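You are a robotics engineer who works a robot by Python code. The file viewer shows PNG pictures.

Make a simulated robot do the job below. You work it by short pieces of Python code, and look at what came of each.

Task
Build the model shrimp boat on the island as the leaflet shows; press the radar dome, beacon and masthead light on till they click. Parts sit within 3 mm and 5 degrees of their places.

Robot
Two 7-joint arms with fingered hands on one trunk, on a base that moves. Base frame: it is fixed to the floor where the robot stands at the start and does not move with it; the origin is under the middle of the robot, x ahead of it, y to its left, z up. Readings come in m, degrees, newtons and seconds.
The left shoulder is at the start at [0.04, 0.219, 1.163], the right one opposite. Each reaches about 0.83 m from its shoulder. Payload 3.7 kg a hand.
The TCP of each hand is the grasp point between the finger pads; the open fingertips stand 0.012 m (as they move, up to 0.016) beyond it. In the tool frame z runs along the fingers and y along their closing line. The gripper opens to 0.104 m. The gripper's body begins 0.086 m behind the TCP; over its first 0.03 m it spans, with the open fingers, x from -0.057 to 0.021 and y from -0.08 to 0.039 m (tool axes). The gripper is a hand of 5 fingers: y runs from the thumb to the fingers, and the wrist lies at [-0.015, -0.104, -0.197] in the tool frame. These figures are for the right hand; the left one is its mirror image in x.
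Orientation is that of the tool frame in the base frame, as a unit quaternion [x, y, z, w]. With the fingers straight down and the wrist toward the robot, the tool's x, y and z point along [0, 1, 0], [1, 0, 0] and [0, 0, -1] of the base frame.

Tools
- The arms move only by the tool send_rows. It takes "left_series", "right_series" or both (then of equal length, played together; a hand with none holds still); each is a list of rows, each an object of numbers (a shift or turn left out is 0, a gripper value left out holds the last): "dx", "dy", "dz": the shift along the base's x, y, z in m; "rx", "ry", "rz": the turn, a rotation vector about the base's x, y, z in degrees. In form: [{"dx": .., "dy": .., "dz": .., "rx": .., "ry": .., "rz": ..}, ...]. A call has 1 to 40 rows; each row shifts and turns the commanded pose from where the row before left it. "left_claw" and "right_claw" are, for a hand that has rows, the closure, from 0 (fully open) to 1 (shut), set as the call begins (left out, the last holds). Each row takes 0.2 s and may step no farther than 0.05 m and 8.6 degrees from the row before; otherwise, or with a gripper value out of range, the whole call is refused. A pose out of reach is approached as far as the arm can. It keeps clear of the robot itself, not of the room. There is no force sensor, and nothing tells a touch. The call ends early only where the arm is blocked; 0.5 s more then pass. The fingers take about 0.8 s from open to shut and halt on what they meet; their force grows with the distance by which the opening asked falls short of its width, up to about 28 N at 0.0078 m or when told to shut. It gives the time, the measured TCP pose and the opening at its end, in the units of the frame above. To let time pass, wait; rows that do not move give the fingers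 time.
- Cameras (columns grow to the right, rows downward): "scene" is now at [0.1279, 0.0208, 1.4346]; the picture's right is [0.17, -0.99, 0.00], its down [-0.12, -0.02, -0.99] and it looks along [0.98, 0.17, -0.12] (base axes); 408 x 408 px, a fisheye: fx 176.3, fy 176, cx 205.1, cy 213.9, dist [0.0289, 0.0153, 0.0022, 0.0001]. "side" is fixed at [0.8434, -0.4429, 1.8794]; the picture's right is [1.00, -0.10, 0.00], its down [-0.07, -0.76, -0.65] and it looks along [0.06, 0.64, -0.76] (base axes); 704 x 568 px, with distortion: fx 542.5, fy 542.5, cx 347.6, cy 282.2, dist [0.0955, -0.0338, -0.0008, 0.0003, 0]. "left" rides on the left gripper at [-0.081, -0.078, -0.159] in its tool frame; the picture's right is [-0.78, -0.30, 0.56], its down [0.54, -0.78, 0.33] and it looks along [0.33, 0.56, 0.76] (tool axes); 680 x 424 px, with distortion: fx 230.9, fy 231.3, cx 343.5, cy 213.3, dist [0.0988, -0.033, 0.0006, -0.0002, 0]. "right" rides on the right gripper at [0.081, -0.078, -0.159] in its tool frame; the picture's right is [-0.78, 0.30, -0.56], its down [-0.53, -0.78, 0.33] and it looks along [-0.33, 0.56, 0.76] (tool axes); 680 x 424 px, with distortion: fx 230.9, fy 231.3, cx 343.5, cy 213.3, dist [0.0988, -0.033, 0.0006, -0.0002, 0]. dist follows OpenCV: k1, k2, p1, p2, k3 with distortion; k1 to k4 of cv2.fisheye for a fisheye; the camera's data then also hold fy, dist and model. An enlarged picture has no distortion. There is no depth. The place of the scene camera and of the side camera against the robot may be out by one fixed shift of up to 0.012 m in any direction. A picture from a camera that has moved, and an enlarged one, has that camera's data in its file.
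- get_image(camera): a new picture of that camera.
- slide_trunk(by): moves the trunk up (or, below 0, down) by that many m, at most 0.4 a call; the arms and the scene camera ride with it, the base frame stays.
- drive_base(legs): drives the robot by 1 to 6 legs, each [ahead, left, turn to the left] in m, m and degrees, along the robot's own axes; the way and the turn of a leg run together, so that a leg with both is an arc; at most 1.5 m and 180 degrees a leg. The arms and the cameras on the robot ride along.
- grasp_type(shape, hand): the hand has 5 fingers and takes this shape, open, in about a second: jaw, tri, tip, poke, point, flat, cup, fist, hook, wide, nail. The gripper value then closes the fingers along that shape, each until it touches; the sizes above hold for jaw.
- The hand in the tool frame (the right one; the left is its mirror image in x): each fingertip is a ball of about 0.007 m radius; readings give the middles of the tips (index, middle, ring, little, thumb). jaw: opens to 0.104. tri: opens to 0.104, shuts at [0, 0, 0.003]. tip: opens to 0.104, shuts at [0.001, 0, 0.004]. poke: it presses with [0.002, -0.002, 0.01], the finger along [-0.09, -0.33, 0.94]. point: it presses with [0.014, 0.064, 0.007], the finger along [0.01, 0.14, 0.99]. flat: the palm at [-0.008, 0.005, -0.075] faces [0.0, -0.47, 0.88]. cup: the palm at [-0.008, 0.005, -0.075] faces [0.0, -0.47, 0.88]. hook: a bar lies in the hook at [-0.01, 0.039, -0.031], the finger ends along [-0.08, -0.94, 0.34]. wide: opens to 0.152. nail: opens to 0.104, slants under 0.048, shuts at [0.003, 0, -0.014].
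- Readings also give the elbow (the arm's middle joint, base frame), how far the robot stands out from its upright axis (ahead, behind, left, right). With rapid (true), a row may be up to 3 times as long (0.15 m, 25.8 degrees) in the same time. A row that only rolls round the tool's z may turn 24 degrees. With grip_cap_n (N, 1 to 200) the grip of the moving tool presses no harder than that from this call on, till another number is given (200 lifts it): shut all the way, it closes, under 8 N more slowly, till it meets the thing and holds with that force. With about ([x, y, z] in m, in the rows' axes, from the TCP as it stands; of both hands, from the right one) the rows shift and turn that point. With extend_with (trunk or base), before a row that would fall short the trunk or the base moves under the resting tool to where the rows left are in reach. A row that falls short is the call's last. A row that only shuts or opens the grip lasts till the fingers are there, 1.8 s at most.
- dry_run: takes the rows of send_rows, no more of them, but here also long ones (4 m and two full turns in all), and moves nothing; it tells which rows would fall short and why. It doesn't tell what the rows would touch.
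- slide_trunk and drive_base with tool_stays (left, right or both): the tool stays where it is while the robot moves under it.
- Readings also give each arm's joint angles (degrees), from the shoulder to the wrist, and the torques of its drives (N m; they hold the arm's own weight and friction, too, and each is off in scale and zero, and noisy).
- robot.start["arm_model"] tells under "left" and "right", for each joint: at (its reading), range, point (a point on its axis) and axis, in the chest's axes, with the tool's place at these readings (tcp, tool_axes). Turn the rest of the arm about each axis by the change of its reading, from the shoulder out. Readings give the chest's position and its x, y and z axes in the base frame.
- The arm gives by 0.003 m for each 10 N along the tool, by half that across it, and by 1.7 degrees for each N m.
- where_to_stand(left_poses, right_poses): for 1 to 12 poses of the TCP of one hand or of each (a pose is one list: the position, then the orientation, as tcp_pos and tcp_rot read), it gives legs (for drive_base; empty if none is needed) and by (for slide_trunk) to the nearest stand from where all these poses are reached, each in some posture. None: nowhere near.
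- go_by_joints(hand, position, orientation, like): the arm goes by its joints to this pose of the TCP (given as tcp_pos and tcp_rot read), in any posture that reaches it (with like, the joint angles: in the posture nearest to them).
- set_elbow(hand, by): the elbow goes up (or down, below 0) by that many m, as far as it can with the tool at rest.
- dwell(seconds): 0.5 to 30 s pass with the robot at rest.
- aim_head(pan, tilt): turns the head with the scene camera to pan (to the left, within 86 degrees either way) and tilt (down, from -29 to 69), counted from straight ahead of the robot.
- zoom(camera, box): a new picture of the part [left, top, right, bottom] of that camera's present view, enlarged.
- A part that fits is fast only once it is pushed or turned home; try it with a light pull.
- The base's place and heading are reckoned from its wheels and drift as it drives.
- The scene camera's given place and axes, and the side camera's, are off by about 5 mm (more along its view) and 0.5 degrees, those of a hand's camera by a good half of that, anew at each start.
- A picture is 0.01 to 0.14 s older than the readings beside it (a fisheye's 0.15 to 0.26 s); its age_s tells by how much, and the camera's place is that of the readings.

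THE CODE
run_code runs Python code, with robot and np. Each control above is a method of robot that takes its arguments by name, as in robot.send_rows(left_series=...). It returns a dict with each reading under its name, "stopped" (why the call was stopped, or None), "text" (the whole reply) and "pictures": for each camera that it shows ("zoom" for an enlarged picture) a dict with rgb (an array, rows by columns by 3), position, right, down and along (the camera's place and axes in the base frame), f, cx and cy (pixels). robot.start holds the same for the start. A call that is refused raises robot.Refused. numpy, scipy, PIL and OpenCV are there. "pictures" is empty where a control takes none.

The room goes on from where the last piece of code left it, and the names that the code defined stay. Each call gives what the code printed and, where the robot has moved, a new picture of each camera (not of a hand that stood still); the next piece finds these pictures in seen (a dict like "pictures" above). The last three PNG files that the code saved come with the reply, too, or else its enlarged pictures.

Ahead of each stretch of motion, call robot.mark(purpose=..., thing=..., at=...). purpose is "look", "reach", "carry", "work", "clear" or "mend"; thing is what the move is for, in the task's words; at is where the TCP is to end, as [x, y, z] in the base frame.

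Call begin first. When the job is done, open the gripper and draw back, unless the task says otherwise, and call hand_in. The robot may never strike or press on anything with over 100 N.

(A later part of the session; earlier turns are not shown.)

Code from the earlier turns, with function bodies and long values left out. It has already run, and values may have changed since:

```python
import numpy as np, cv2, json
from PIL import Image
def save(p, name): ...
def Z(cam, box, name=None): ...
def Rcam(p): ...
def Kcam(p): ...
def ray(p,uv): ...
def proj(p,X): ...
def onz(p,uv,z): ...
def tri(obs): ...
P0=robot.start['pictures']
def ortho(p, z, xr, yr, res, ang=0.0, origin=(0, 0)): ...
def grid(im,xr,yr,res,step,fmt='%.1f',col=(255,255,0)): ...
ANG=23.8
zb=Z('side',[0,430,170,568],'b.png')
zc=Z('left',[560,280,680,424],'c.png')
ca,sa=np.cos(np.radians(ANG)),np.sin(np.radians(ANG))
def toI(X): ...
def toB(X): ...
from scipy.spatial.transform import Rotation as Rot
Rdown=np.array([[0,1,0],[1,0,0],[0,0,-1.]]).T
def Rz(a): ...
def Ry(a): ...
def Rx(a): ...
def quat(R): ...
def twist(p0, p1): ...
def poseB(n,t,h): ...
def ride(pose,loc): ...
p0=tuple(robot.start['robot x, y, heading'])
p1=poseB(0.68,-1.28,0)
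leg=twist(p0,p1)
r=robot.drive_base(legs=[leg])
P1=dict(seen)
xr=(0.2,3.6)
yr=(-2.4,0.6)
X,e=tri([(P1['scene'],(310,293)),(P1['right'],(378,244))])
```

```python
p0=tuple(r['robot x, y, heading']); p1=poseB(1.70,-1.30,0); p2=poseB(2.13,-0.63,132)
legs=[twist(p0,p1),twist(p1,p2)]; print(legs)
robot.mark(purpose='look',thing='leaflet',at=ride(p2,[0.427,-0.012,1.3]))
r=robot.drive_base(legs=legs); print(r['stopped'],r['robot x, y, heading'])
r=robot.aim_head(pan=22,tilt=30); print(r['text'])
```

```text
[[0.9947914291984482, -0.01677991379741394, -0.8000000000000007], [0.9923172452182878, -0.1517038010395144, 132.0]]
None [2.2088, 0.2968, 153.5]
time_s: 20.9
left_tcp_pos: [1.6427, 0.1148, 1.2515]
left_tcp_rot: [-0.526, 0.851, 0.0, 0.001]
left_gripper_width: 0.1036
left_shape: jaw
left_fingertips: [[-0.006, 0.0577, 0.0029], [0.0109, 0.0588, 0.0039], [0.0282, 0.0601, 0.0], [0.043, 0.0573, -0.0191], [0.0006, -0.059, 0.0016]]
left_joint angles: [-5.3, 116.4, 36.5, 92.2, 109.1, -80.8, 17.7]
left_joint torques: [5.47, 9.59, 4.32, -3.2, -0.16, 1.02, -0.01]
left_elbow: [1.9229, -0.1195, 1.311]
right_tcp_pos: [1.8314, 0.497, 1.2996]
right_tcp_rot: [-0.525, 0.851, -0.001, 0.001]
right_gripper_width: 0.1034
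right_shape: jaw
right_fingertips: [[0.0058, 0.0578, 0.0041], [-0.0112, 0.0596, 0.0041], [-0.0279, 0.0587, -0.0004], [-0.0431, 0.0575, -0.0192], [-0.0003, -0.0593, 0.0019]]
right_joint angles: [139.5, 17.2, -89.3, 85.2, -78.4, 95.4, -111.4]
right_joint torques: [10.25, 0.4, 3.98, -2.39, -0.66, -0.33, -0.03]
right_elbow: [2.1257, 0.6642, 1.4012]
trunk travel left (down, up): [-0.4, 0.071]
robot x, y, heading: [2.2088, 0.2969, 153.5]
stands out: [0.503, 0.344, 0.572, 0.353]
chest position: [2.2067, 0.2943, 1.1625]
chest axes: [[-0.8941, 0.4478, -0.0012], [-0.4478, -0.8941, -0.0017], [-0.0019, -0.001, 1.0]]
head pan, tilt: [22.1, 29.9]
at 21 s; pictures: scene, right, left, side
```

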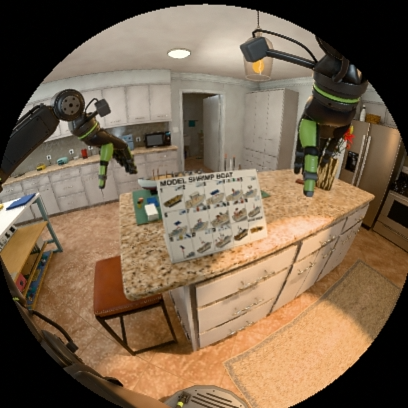

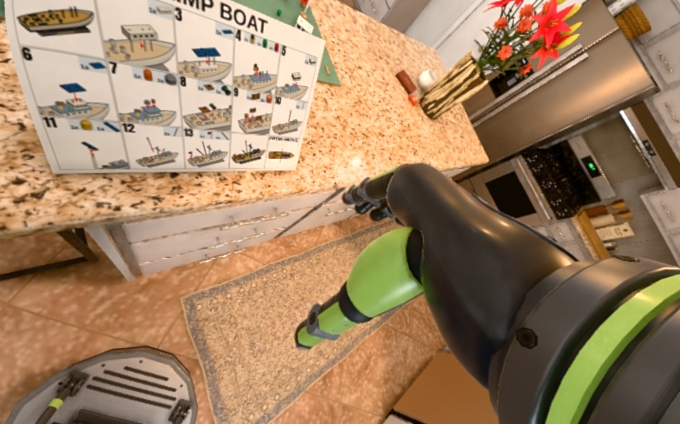

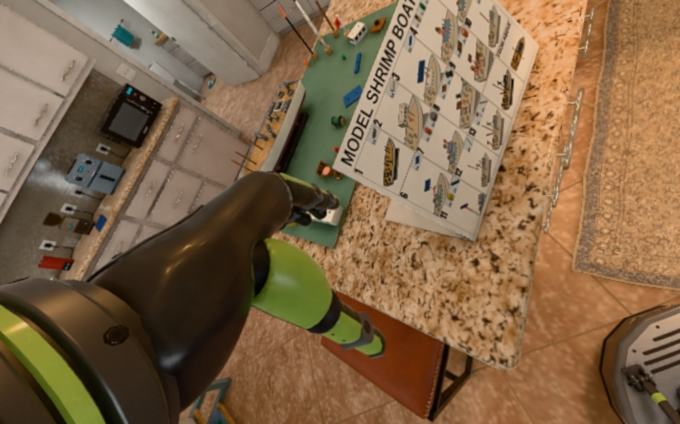

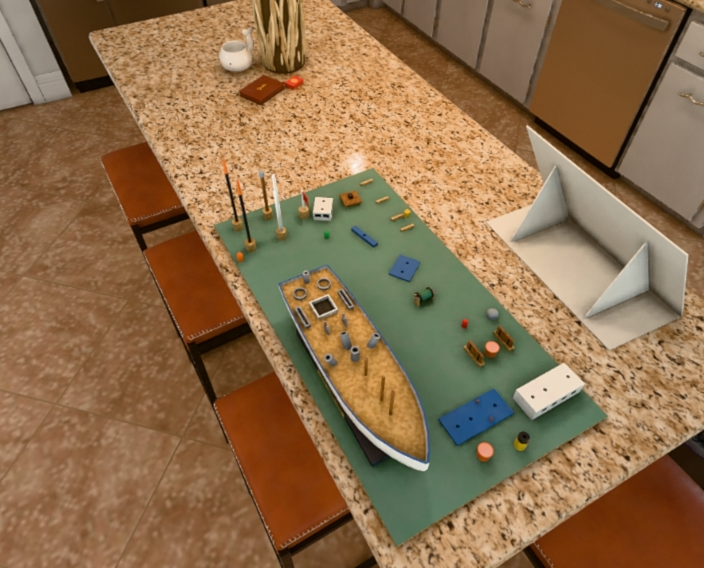

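```python
P2=dict(seen)
TL,e1=tri([(P2['scene'],(156,176)),(P2['left'],(333,168))])
BL,e2=tri([(P2['scene'],(172,264)),(P2['left'],(475,241)),(P2['right'],(53,173))])
BR,e3=tri([(P2['scene'],(268,237)),(P2['left'],(538,47)),(P2['right'],(295,170))])
TR,e4=tri([(P2['scene'],(255,169)),(P2['right'],(325,41))])
print(TL,TR,BL,BR,e1,e2,e3,e4)
ex=(BR-BL); W=np.linalg.norm(ex); ex/=W; ey=((BL-TL)+(BR-TR))/2; ey-=ex*(ey@ex); H=np.linalg.norm(ey); ey/=H; O=BL-ey*H
print(W,H)
def planeview(cam,base,O,ex,ey,u0,u1,v0,v1,res,tile=None):
    # mosaic of zooms
    us=np.arange(u0,u1,res); vs=np.arange(v0,v1,res); U,V=np.meshgrid(us,vs)
    X=(O+U[...,None]*ex+V[...,None]*ey).reshape(-1,3)
    cs=proj(base,[O+a*ex+b*ey for a in (u0,u1) for b in (v0,v1)])
    h,w=base['rgb'].shape[:2]
    box=[max(0,cs[:,0].min()-1),max(0,cs[:,1].min()-1),min(w,cs[:,0].max()+1),min(h,cs[:,1].max()+1)]
    z=Z(cam,[float(b) for b in box])
    uv=proj(z,X).reshape(U.shape+(2,)).astype(np.float32)
    return cv2.remap(z['rgb'].astype(np.uint8),uv[...,0],uv[...,1],cv2.INTER_CUBIC),z
im,z=planeview('scene',P2['scene'],O,ex,ey,-0.01,W+0.01,-0.01,H+0.01,0.0004); Image.fromarray(im).save('a.png')
im,z=planeview('right',P2['right'],O,ex,ey,-0.01,W+0.01,-0.01,H+0.01,0.0004); Image.fromarray(im).save('b.png')
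im,z=planeview('left',P2['left'],O,ex,ey,-0.01,W+0.01,-0.01,H+0.01,0.0004); Image.fromarray(im).save('c.png')
```

```text
[1.5155 0.1845 1.2121] [1.4046 0.5691 1.2033] [1.6387 0.2239 0.9341] [1.5162 0.6252 0.9297] [0.006681813425015741, 0.0066818134250159296] [0.005005180873581361, 0.0010674220376347882, 0.005549844551729195] [0.009037626128919422, 0.0021273569450371978, 0.007168996217170312] [0.0032838002005508076, 0.0032838002005508857]
0.419606812382554 0.3032445297142336
at 21 s; pictures: a.png, b.png, c.png
```

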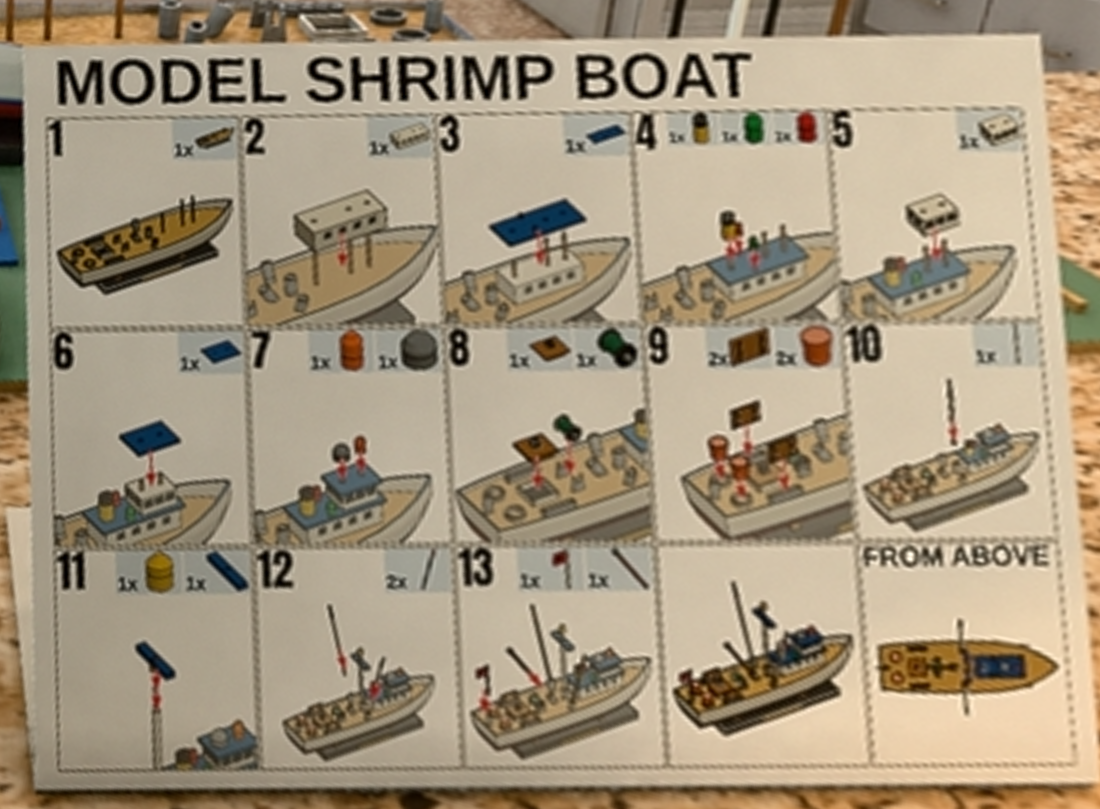

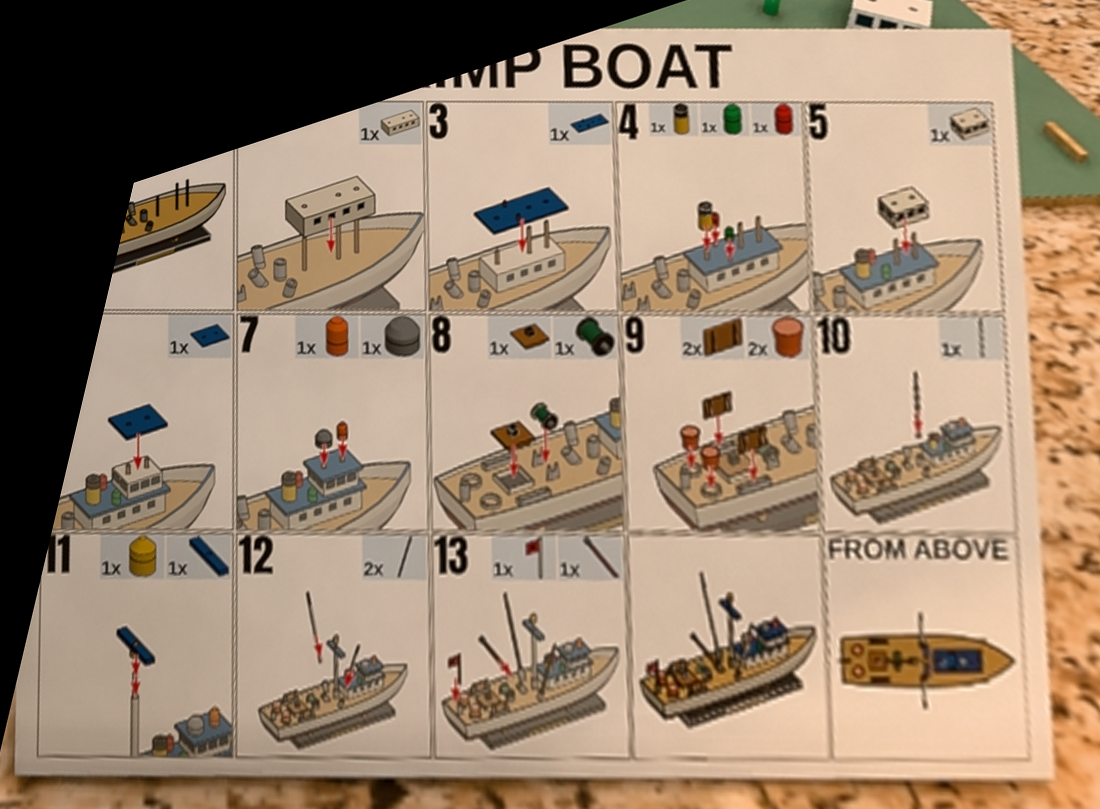

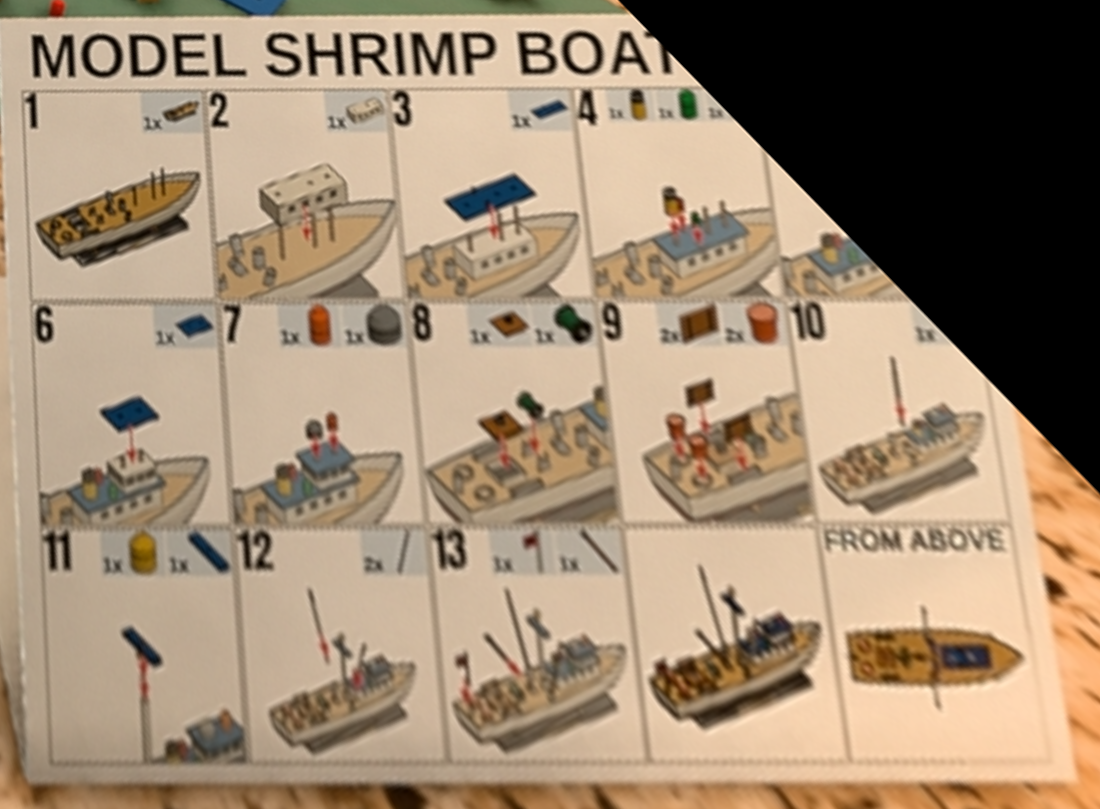

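```python
LF={}
def panel(cam,r_,c_):
    u0=0.005+c_*0.078-0.006; v0=0.030+r_*0.086-0.006
    im,z=planeview(cam,P2[cam],O,ex,ey,u0,u0+0.098,v0,v0+0.100,0.00016); LF[(cam,r_,c_)]=im; return im
for r_ in range(3):
    for c_ in range(5):
        for cam in ('scene','right'):
            try: panel(cam,r_,c_)
            except Exception as e: print(cam,r_,c_,e)
def sheet(keys,name,cols=2):
    ims=[LF[k][:620,:610] for k in keys]
    rows=[np.hstack(ims[i:i+cols]) for i in range(0,len(ims),cols)]
    Image.fromarray(np.vstack(rows)).save(name)
sheet([('right',0,1),('right',0,2),('right',0,3),('right',0,4)],'a.png')
sheet([('right',1,0),('right',1,1),('right',1,2),('right',1,3)],'b.png')
sheet([('right',1,4),('right',2,0),('right',2,1),('right',2,2)],'c.png')
```

```text
at 21 s; pictures: a.png, b.png, c.png
```

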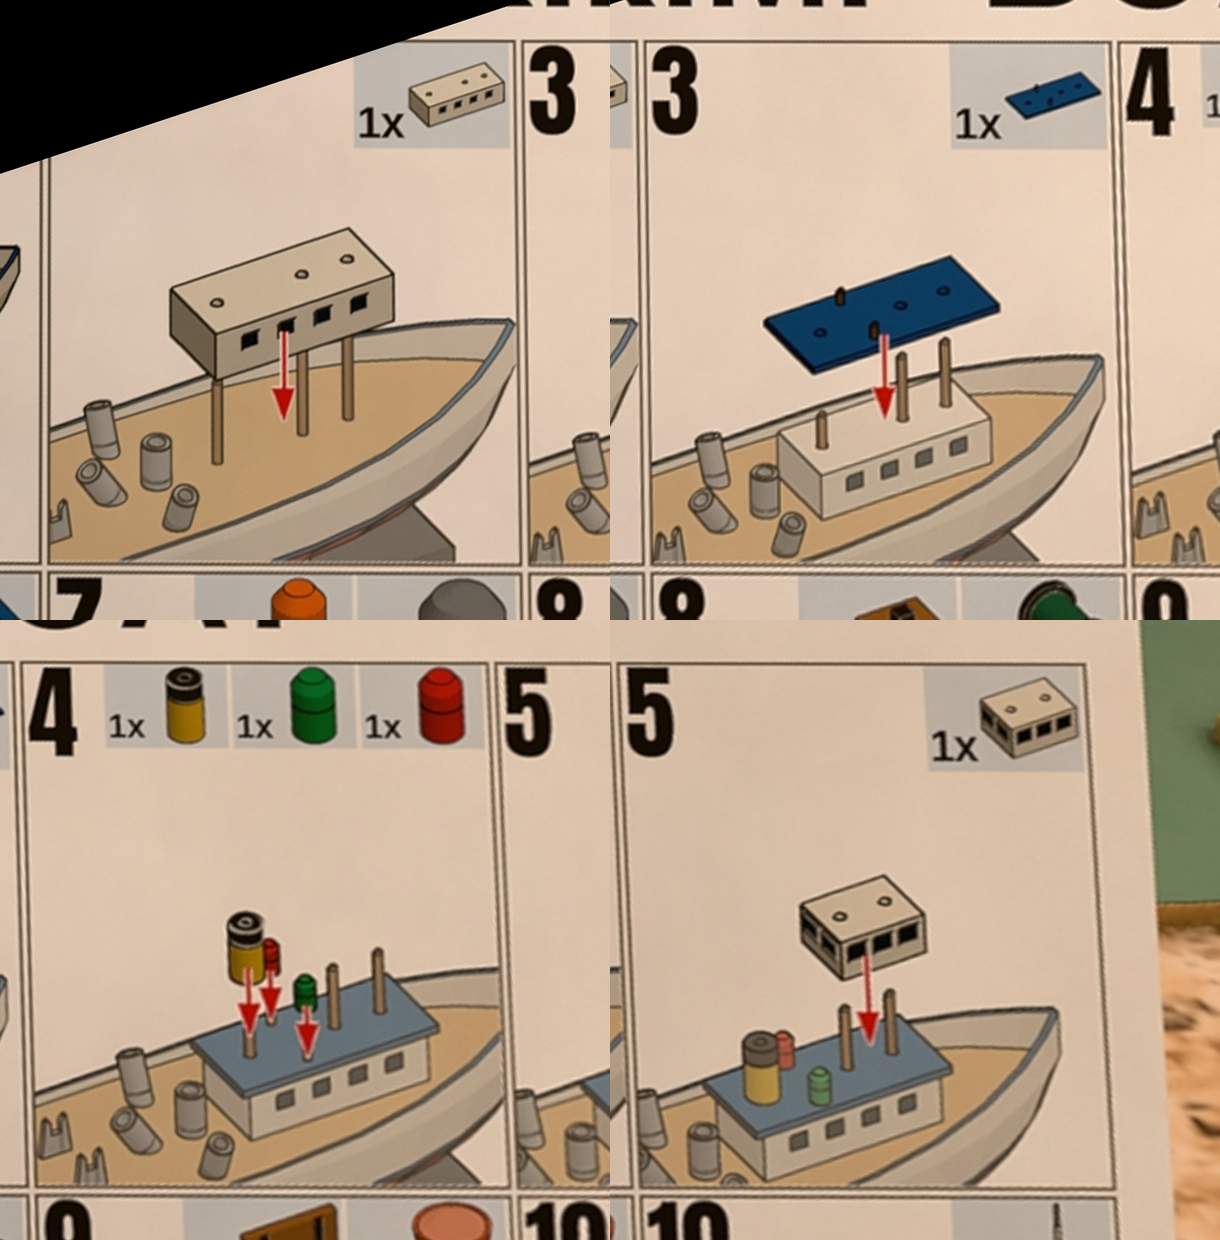

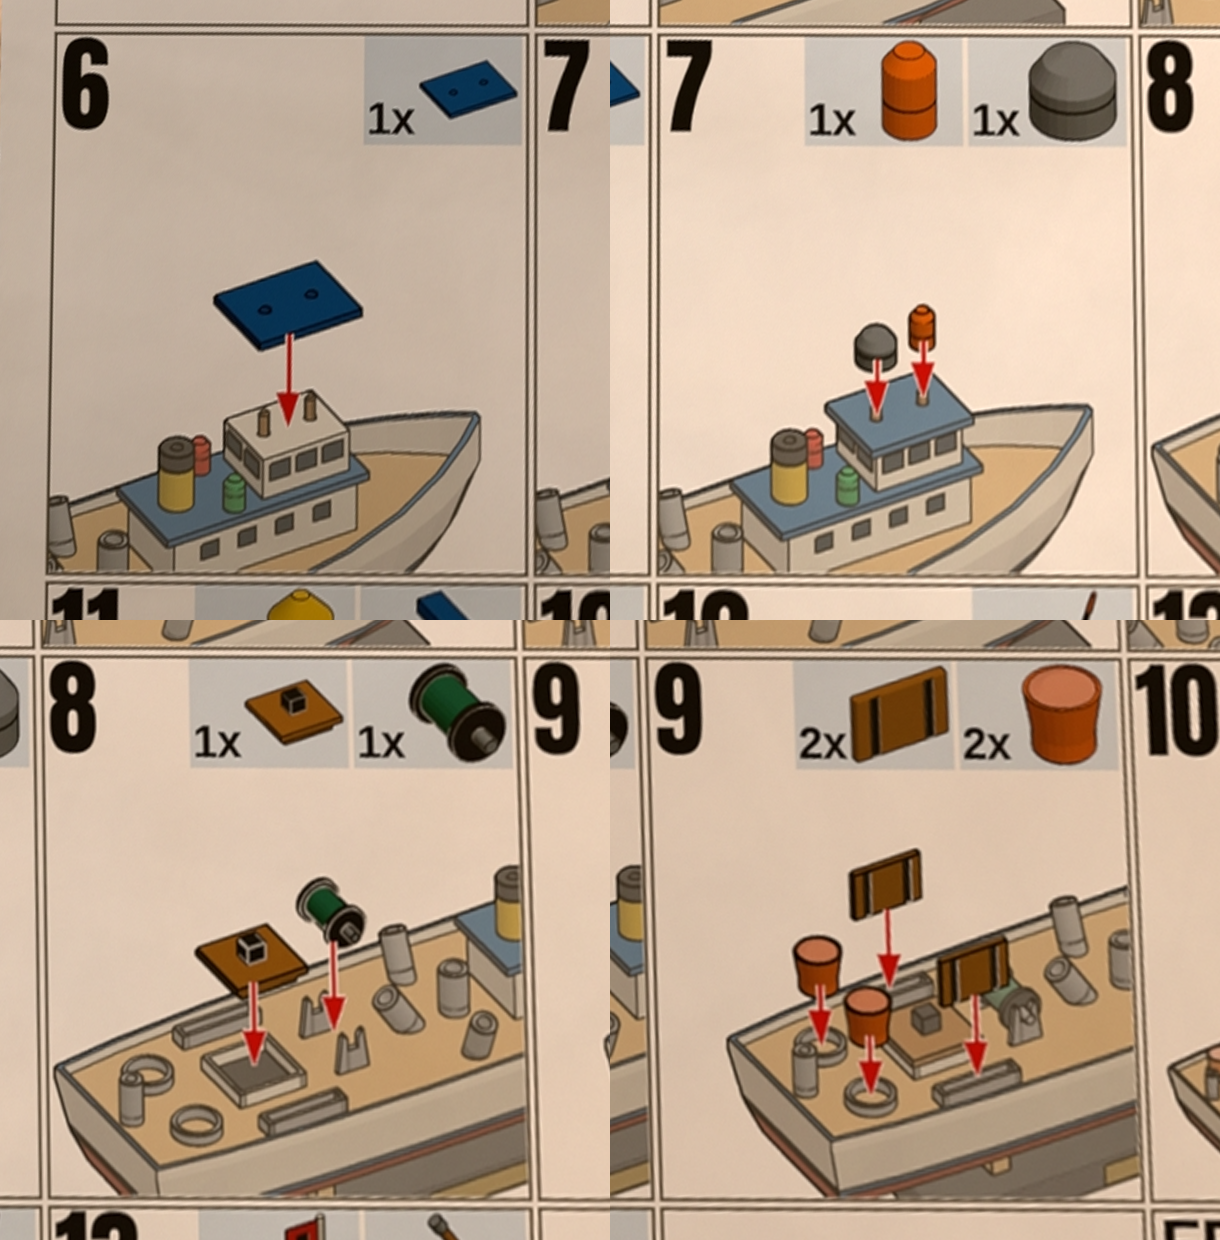

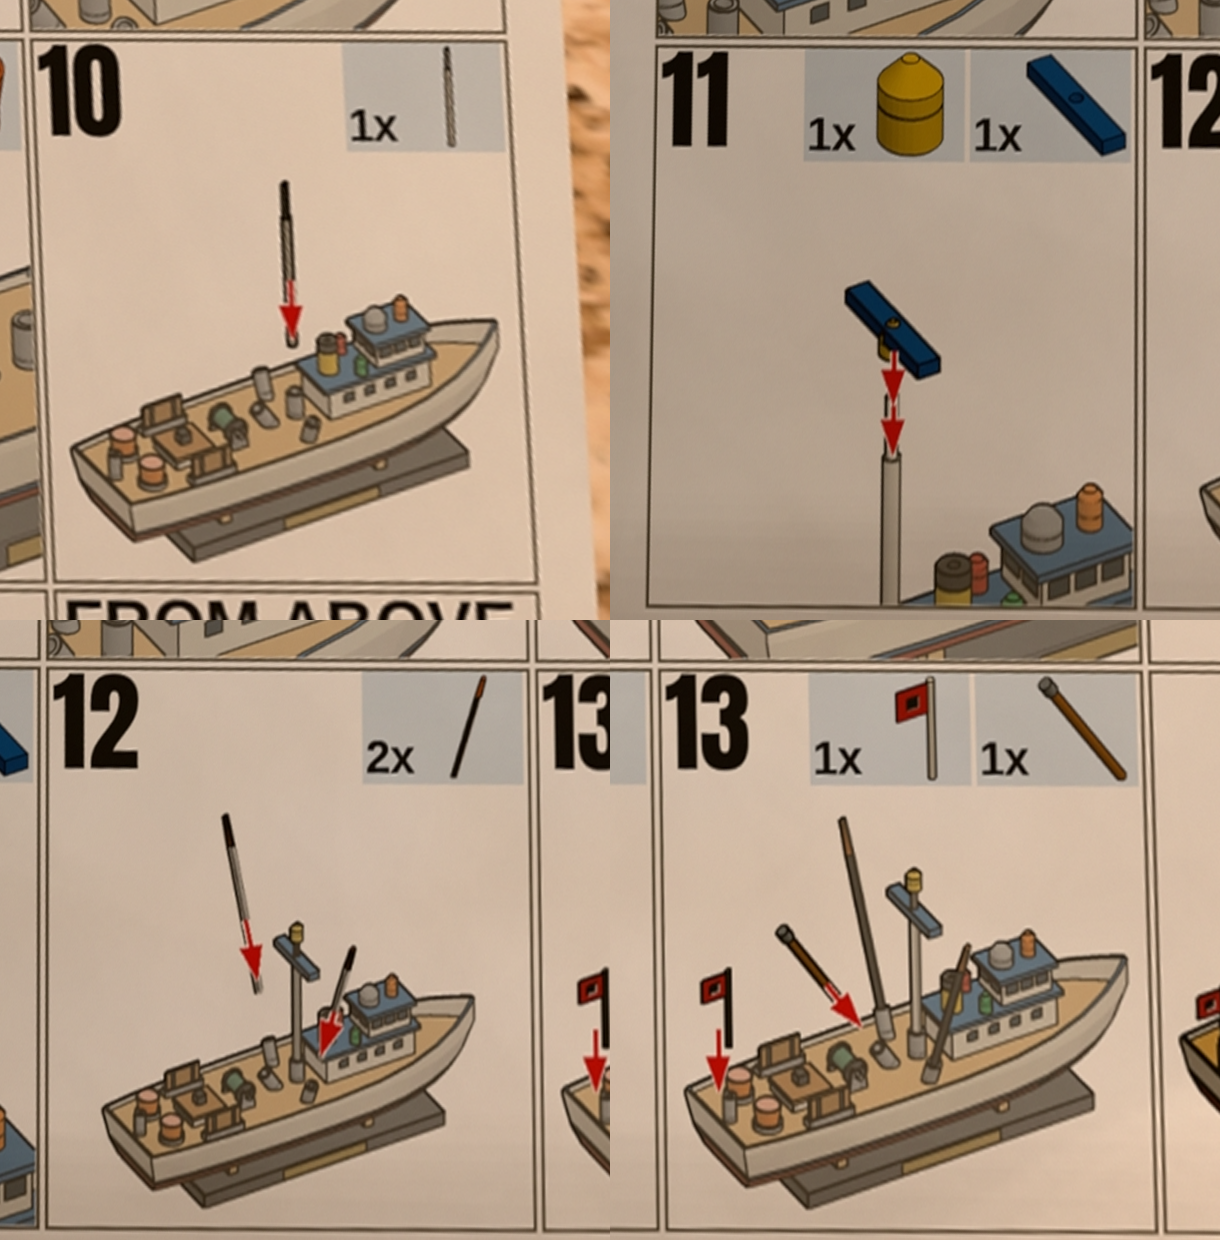

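```python
im1,_=planeview('right',P2['right'],O,ex,ey,0.238,0.322,0.20,0.295,0.00011)
im2,_=planeview('right',P2['right'],O,ex,ey,0.318,0.402,0.20,0.295,0.00011)
Image.fromarray(np.hstack([im1[:860,:760],im2[:860,:760]])).save('a.png')
im1,_=planeview('scene',P2['scene'],O,ex,ey,0.25,0.334,0.205,0.30,0.00011)
im2,_=planeview('scene',P2['scene'],O,ex,ey,0.332,0.416,0.205,0.30,0.00011)
Image.fromarray(np.hstack([im1[:860,:760],im2[:860,:760]])).save('b.png')
zl1=Z('left',[255,0,400,100]); zl2=Z('left',[240,75,385,175]); zl3=Z('left',[230,140,375,240])
Image.fromarray(np.vstack([zl1['rgb'],zl2['rgb'],zl3['rgb']])).save('c.png')
import pickle; pickle.dump(LF,open('leaflet.pkl','wb'))
```

```text
at 21 s; pictures: a.png, b.png, c.png
```

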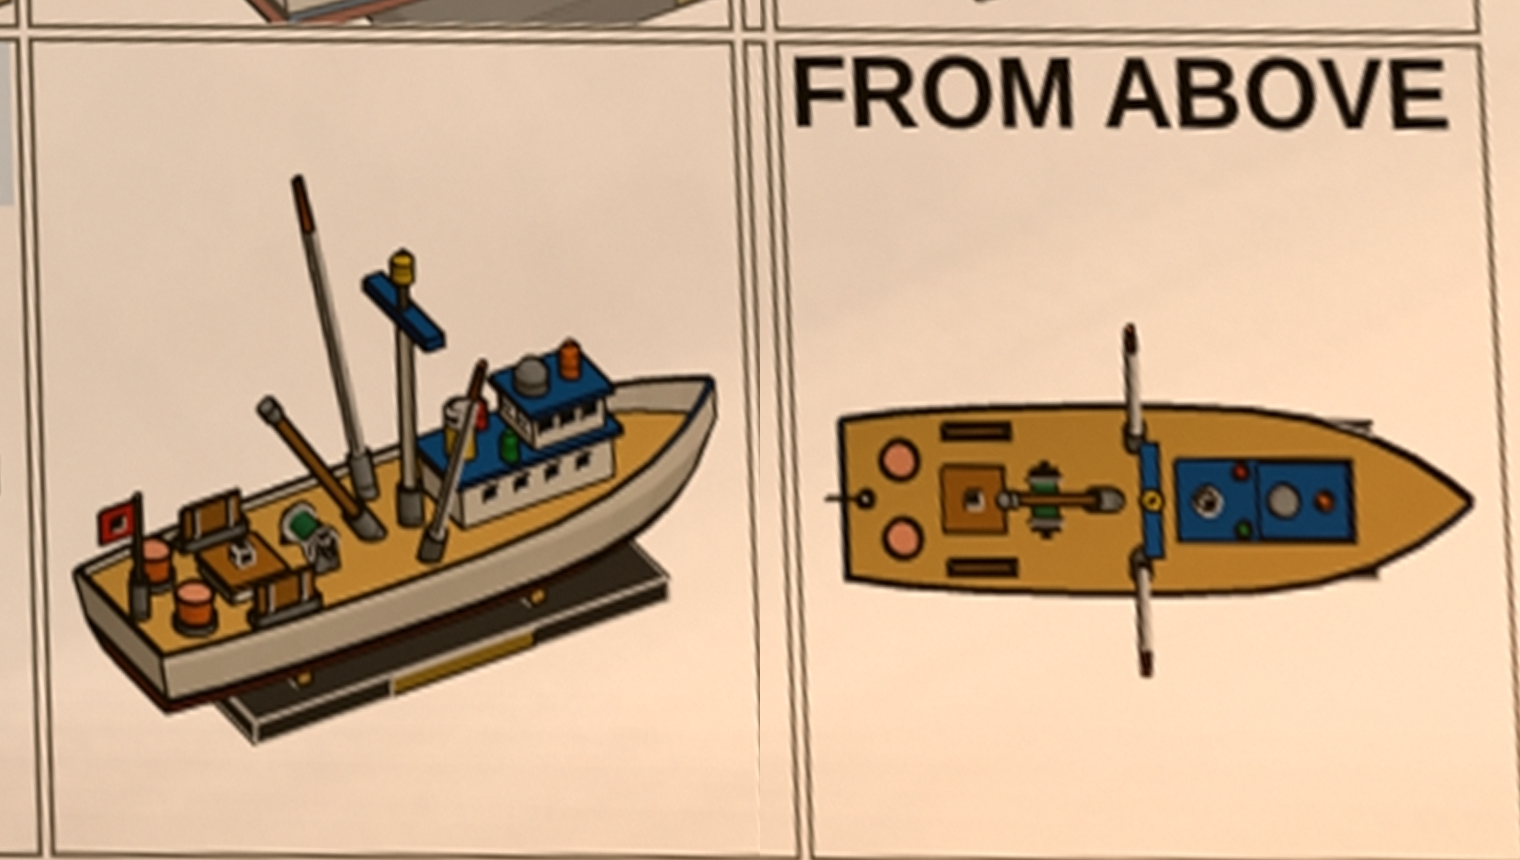

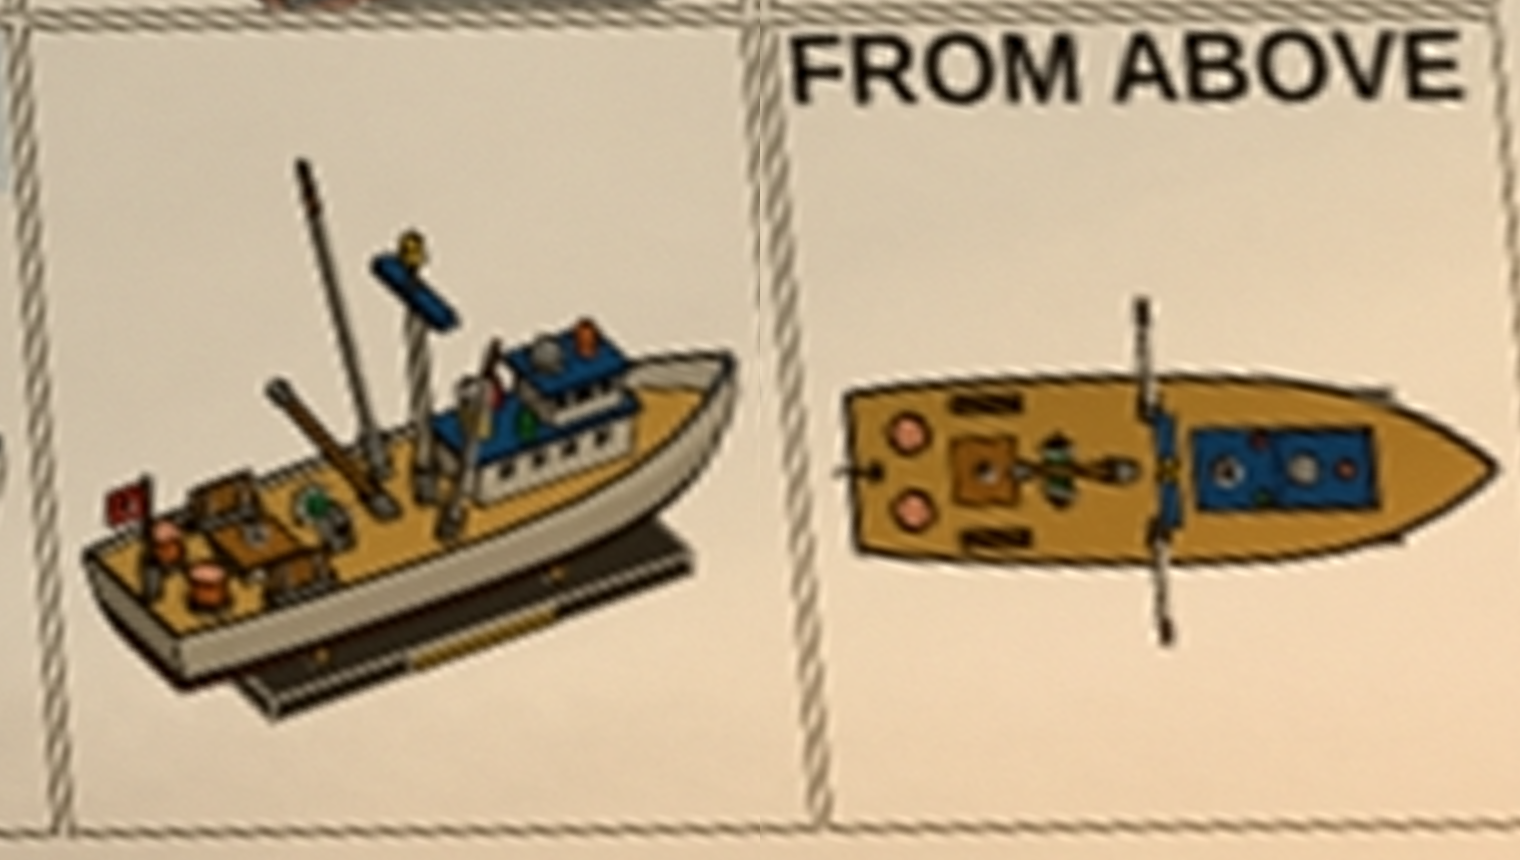

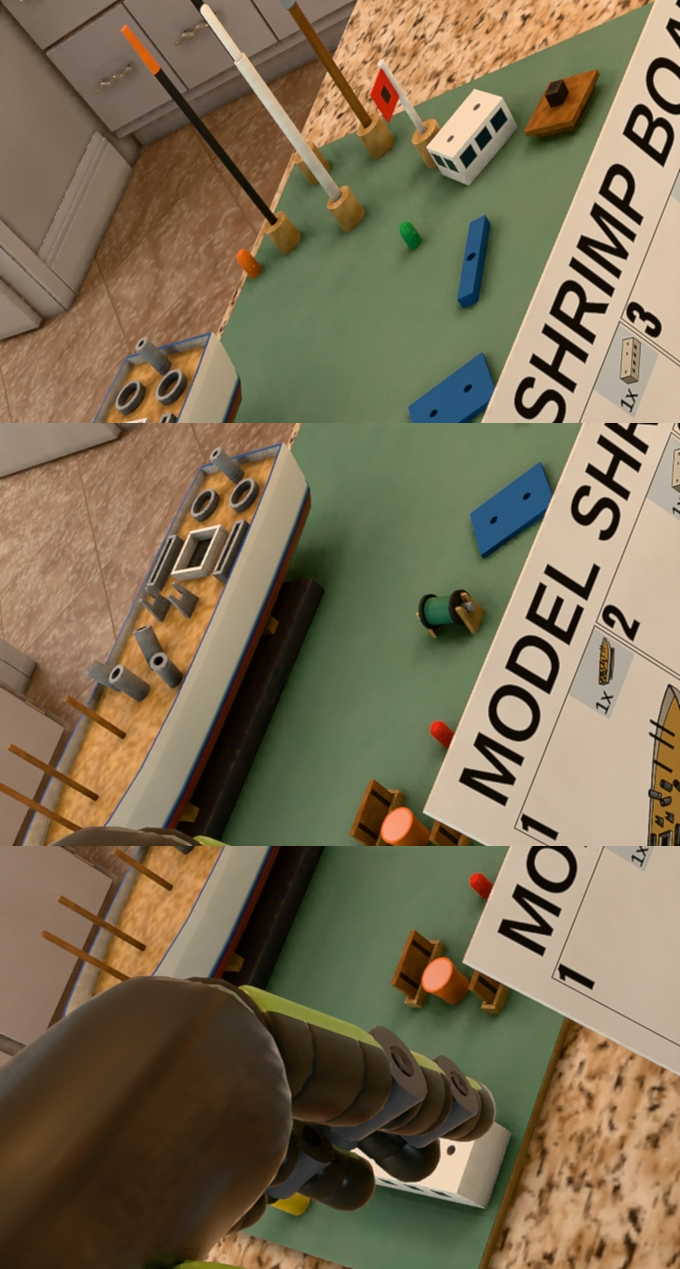

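```python
def sidez(c,w=117,name=None):
    h=w*568/704
    return Z('side',[c[0]-w/2,c[1]-h/2,c[0]+w/2,c[1]+h/2],name)
S1={}
for k,c in dict(wh=(335,210),roof=(485,425),dh=(545,395),wr=(410,285),door=(488,340),stern=(315,305),mid=(355,360),bow=(395,400),poles=(255,220),ml=(385,215)).items(): S1[k]=sidez(c)
def tile(ps,name,cols=2):
    ims=[(p['rgb'] if isinstance(p,dict) else p).astype(np.uint8) for p in ps]
    h=max(i.shape[0] for i in ims); w=max(i.shape[1] for i in ims)
    ims=[np.pad(i,((0,h-i.shape[0]),(0,w-i.shape[1]),(0,0))) for i in ims]
    while len(ims)%cols: ims.append(np.zeros_like(ims[0]))
    Image.fromarray(np.vstack([np.hstack(ims[i:i+cols]) for i in range(0,len(ims),cols)])).save(name)
tile([S1[k] for k in ('wh','roof','dh','wr')],'a.png'); tile([S1[k] for k in ('door','stern','mid','ml')],'b.png')
print({k:v for k,v in S1['wh'].items() if k!='rgb'},S1['wh']['rgb'].shape)
```

```text
{'position': array([ 0.8432, -0.4429,  1.8794]), 'right': array([ 0.9954, -0.0955,  0.    ]), 'down': array([-0.0729, -0.7599, -0.646 ]), 'along': array([ 0.0617,  0.643 , -0.7634]), 'f': 3268.8, 'cx': 427.7, 'cy': 717.7, 'age_s': 0.026} (570, 704, 3)
at 21 s; pictures: a.png, b.png
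```

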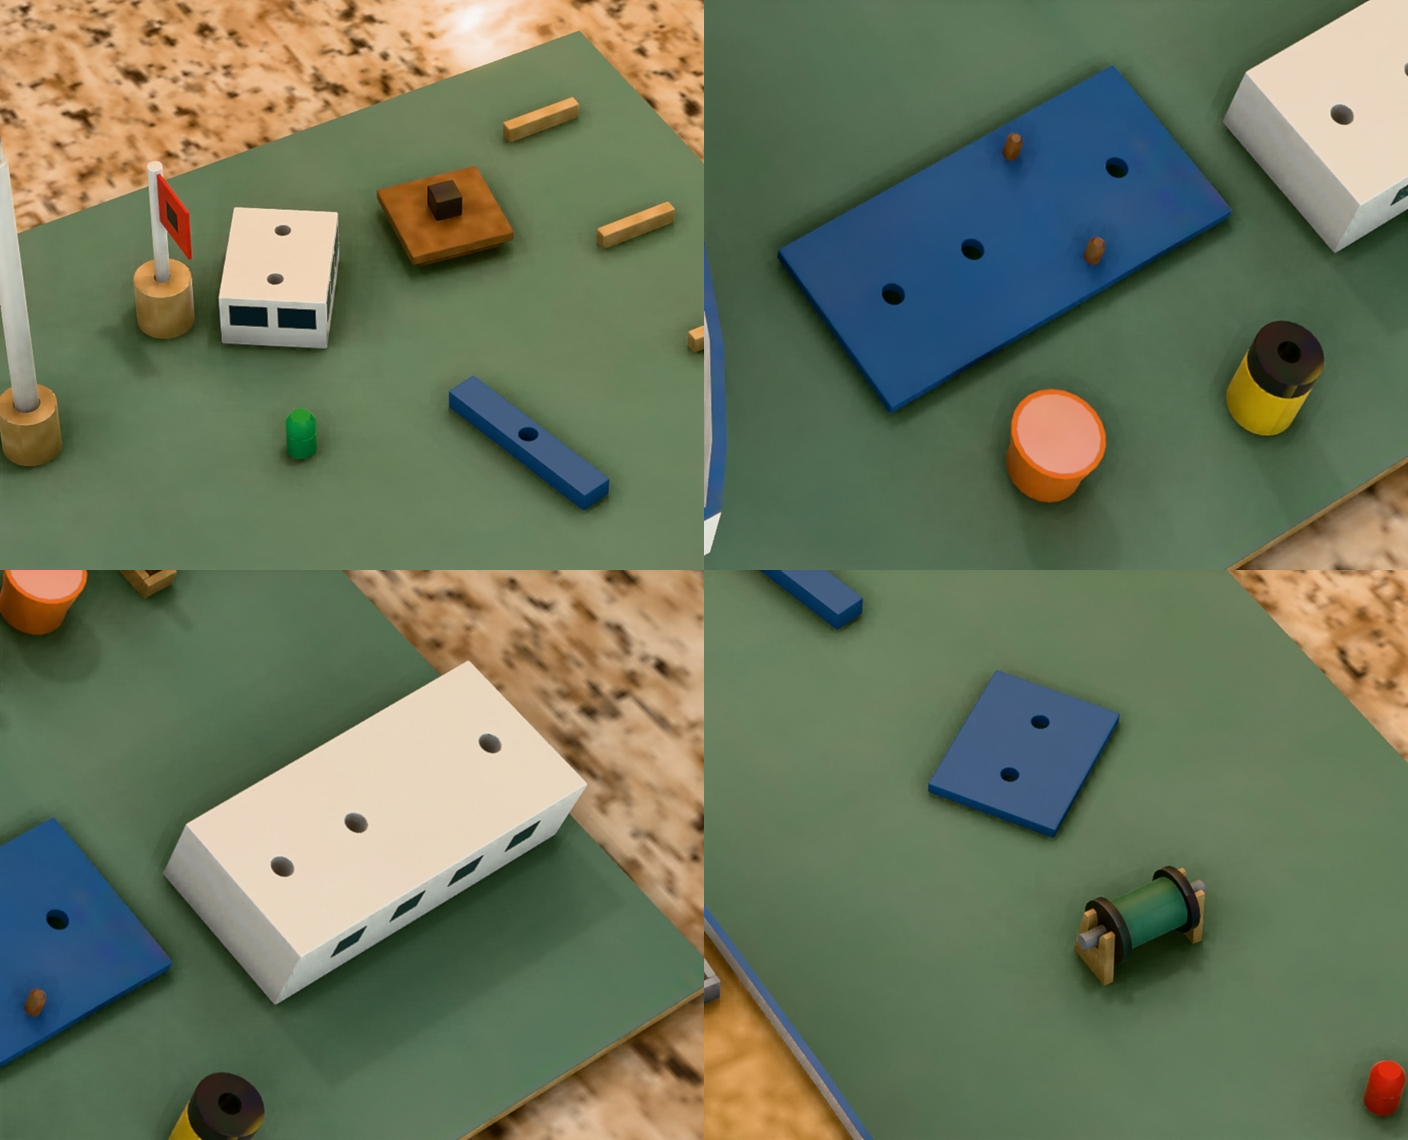

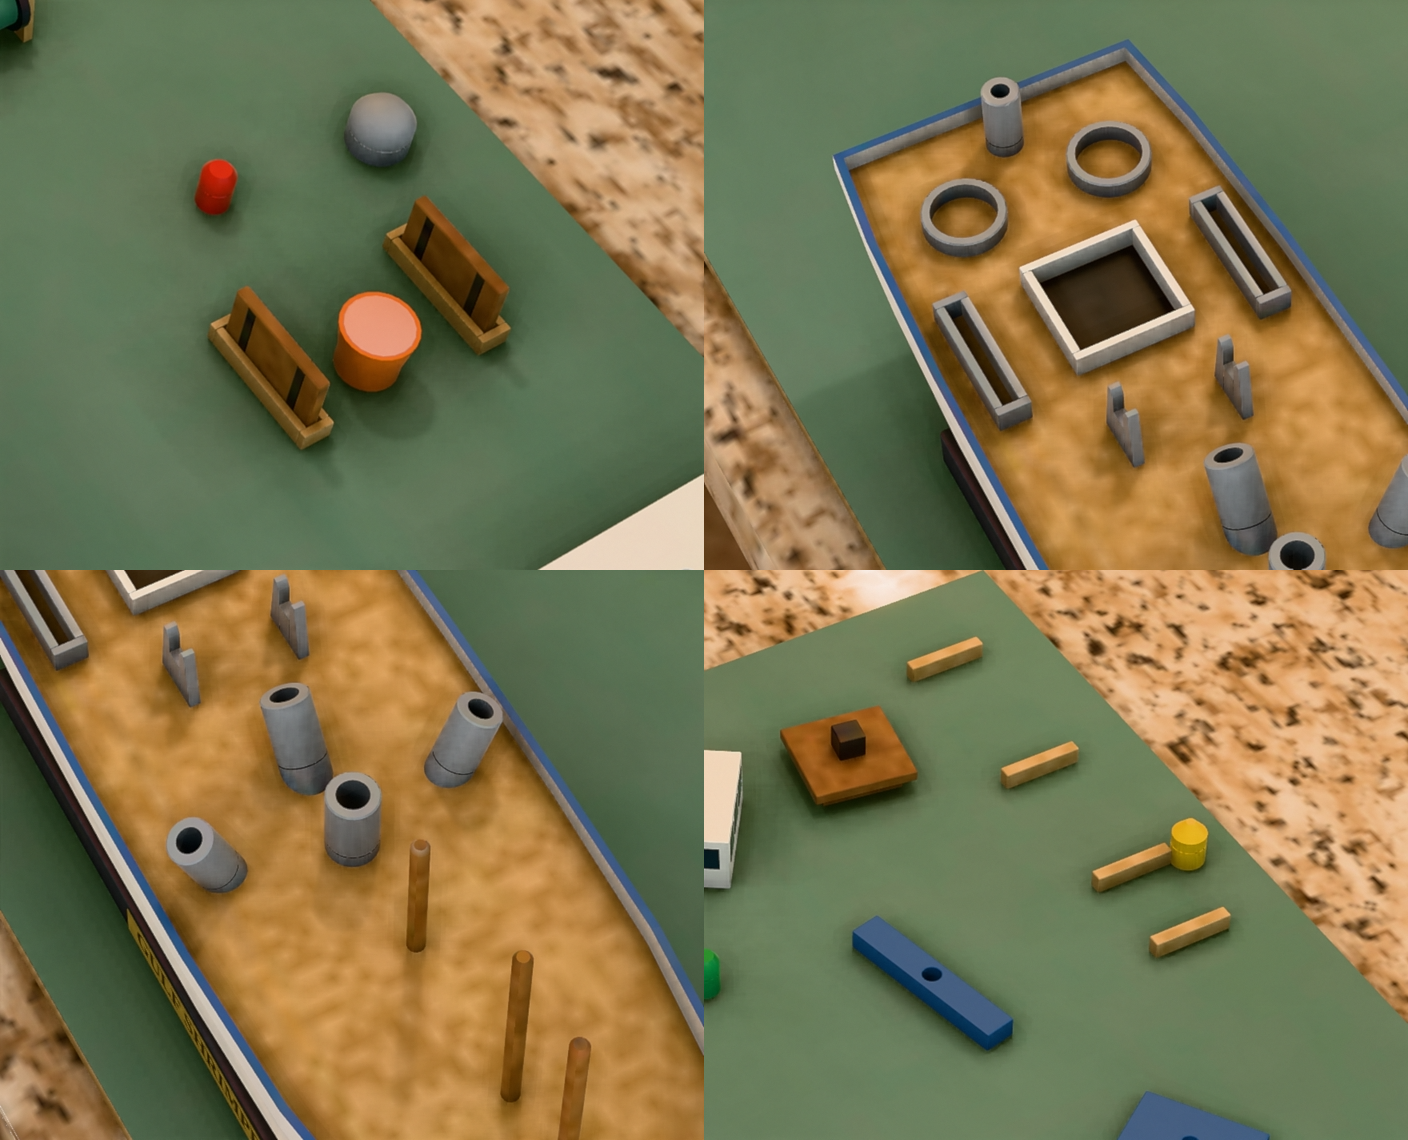

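```python
AM=robot.start['arm_model']
def rotv(a,th):
    a=np.asarray(a); K=np.array([[0,-a[2],a[1]],[a[2],0,-a[0]],[-a[1],a[0],0]]); return np.eye(3)+np.sin(th)*K+(1-np.cos(th))*K@K
ARM={}
for h in ('left','right'):
    m=AM[h]; ax=np.array(m['axis']); ax/=np.linalg.norm(ax,axis=1)[:,None]
    U,_,Vt=np.linalg.svd(np.array(m['tool_axes']).T)
    ARM[h]=dict(q0=np.radians(m['at']),lim=np.radians(m['range']),pt=np.array(m['point']),ax=ax,tcp=np.array(m['tcp']),R=U@Vt)
def fk(h,q):
    a=ARM[h]; R=np.eye(3); t=np.zeros(3); pts=[];axs=[]
    for i in range(7):
        pts.append(R@a['pt'][i]+t); axs.append(R@a['ax'][i])
        Ri=rotv(a['ax'][i],q[i]-a['q0'][i]); t=t+R@(a['pt'][i]-Ri@a['pt'][i]); R=R@Ri
    return R@a['tcp']+t,R@a['R'],np.array(pts),np.array(axs)
def ik(h,p,R,q,iters=60,marg=np.radians(4)):
    a=ARM[h]; q=np.array(q,float); lo=a['lim'][:,0]+marg; hi=a['lim'][:,1]-marg
    for it in range(iters):
        P,RR,pts,axs=fk(h,q); e=np.r_[p-P,0.25*Rot.from_matrix(R@RR.T).as_rotvec()]
        if np.linalg.norm(e)<2e-4: break
        J=np.vstack([np.cross(axs,P-pts).T,0.25*axs.T]); w=np.ones(7)
        for k in range(3):
            Jw=J*w; dq=w*(Jw.T@np.linalg.solve(Jw@Jw.T+1e-4*np.eye(6),e))
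            bad=((q<=lo+1e-9)&(dq<0))|((q>=hi-1e-9)&(dq>0))
            if not bad.any(): break
            w[bad]=0
        s=np.abs(dq).max(); dq*=min(1,0.3/max(s,1e-9)); q=np.clip(q+dq,lo,hi)
    return q,float(np.linalg.norm(e)),pts
# analytic-ish scan over elbow swivel
def hand_R(yaw,tilt=0,tdir=None):
    # island axes; yaw: direction of tool y (deg from +n toward +t); tilt fingers outward toward direction tdir
    R=Rz(yaw)@Rdown
    if tdir is None: tdir=yaw
    return Rz(tdir)@Ry(-tilt)@Rz(-tdir)@R
def to_chest(st,p,R):
    Rs=Rz(st[2]); return Rs.T@(np.array(p)-np.array([st[0],st[1],st[3]])),Rs.T@R
rng=np.random.default_rng(0)
def sols(h,st,p,R,n=12):
    pc,Rc=to_chest(st,p,R); out=[]; a=ARM[h]
    for k in range(n):
        q0=a['q0'] if k==0 else a['lim'][:,0]+rng.random(7)*(a['lim'][:,1]-a['lim'][:,0])
        q,e,pts=ik(h,pc,Rc,q0)
        if e<1e-3: out.append((np.degrees(q),Rz(st[2])@pts[3]+np.array([st[0],st[1],st[3]])))
    return out
for h in ARM:
    P,RR,pts,axs=fk(h,ARM[h]['q0']); print(h,np.linalg.norm(pts[3]-pts[1]),np.linalg.norm(pts[5]-pts[3]),RR.T@(pts[5]-P),RR.T@axs[6])
    q=ARM[h]['q0'].copy(); 
    for e in (2,10,20,30,144):
        q[3]=np.radians(e); pts=fk(h,q)[2]; print(e,np.linalg.norm(pts[5]-pts[1]))
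st=(0.33,-0.25,60,1.16)
for nm,p,R in [('dh',(1.19,-0.475,0.945),hand_R(-90,0)),('dh25',(1.19,-0.475,0.945),hand_R(-90,25,-30)),('dhplace',(0.888,-0.33,1.02),hand_R(0)),('stern',(0.888,-0.03,1.02),hand_R(0)),('dome',(1.217,-0.277,0.94),hand_R(-10,10)),('ml',(1.232,0.085,0.94),hand_R(20,15))]:
    print(nm)
    for q,el in sols('right',st,p,R)[:6]: print('   ',q.round(0),el.round(2))
```

```text
left 0.31783621568348697 0.29352829505858546 [ 0.015  -0.1045 -0.1972] [-0.     -0.6019 -0.7986]
2 0.6106581589063967
10 0.6112207916293141
20 0.6077442403459276
30 0.5996498912625996
144 0.22773346288750865
right 0.3177752979701223 0.29346091732971874 [-0.015  -0.1044 -0.1973] [0.     0.6019 0.7986]
2 0.6105288357715005
10 0.6110930543663404
20 0.6076193641815899
30 0.5995288319448021
144 0.22770929626935751
dh
dh25
    [ 117.   81. -143.   49. -123.   83.  -47.] [ 0.84 -0.43  1.17]
    [  91.   38.  107.   49. -154.  -46.   99.] [ 0.84 -0.23  1.16]
    [117.  51. 143.  49. 131. -51. 131.] [ 0.85 -0.3   1.23]
    [ 77.  36.  90.  49.  59.  55. -93.] [ 0.84 -0.22  1.11]
    [108.  45. 129.  49. 158. -46. 120.] [ 0.85 -0.26  1.21]
    [ 117.   81. -143.   49.   57.  -83.  133.] [ 0.84 -0.43  1.17]
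dhplace
    [ 107.  126.  -84.  139. -117.   98. -115.] [ 0.69 -0.6   1.11]
    [ -62.   54.   90.  139.   60. -104.   62.] [ 0.7  -0.59  1.08]
    [147.   0. 105. 139. 110.  35.  78.] [ 0.65 -0.18  1.42]
    [  98.  127.  -79.  139. -115.   92. -112.] [ 0.68 -0.61  1.14]
    [ -62.   54.   90.  139.   60. -103.   62.] [ 0.7  -0.59  1.08]
    [  44.  142.  -59.  139. -109.   52.  -95.] [ 0.64 -0.57  1.34]
stern
    [ 124.   60. -122.  112. -111.   94.  -73.] [ 0.85 -0.33  1.25]
    [  89.   63.  -77.  112.   56. -110.   99.] [ 0.86 -0.32  1.16]
    [ 138.   53. -141.  112.   76.  -83.  111.] [ 0.83 -0.32  1.3 ]
    [  54.  -19.   30.  112.  -62. -103.   -1.] [ 0.59 -0.06  1.  ]
    [ 138.   53. -142.  112. -104.   83.  -69.] [ 0.83 -0.32  1.3 ]
    [-30. 143.  17. 112.  87. -64. 114.] [ 0.78 -0.29  1.37]
dome
    [ 120.   81. -137.   62. -122.   51. -111.] [ 0.84 -0.43  1.18]
    [ 124.   80. -143.   62.   59.  -50.   70.] [ 0.84 -0.43  1.18]
    [-57. 139. -38.  62. 160.  -9.  41.] [ 0.83 -0.26  1.27]
    [ 80.  24.  88.  62. -64. -46. -22.] [ 0.81 -0.16  1.11]
    [ -61.  142.  -44.   62. -160.   -9.    9.] [ 0.83 -0.24  1.27]
    [ 106.   82. -119.   62.   55.  -53.   67.] [ 0.84 -0.43  1.17]
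ml
at 21 s; pictures: none, as the robot has not moved
```

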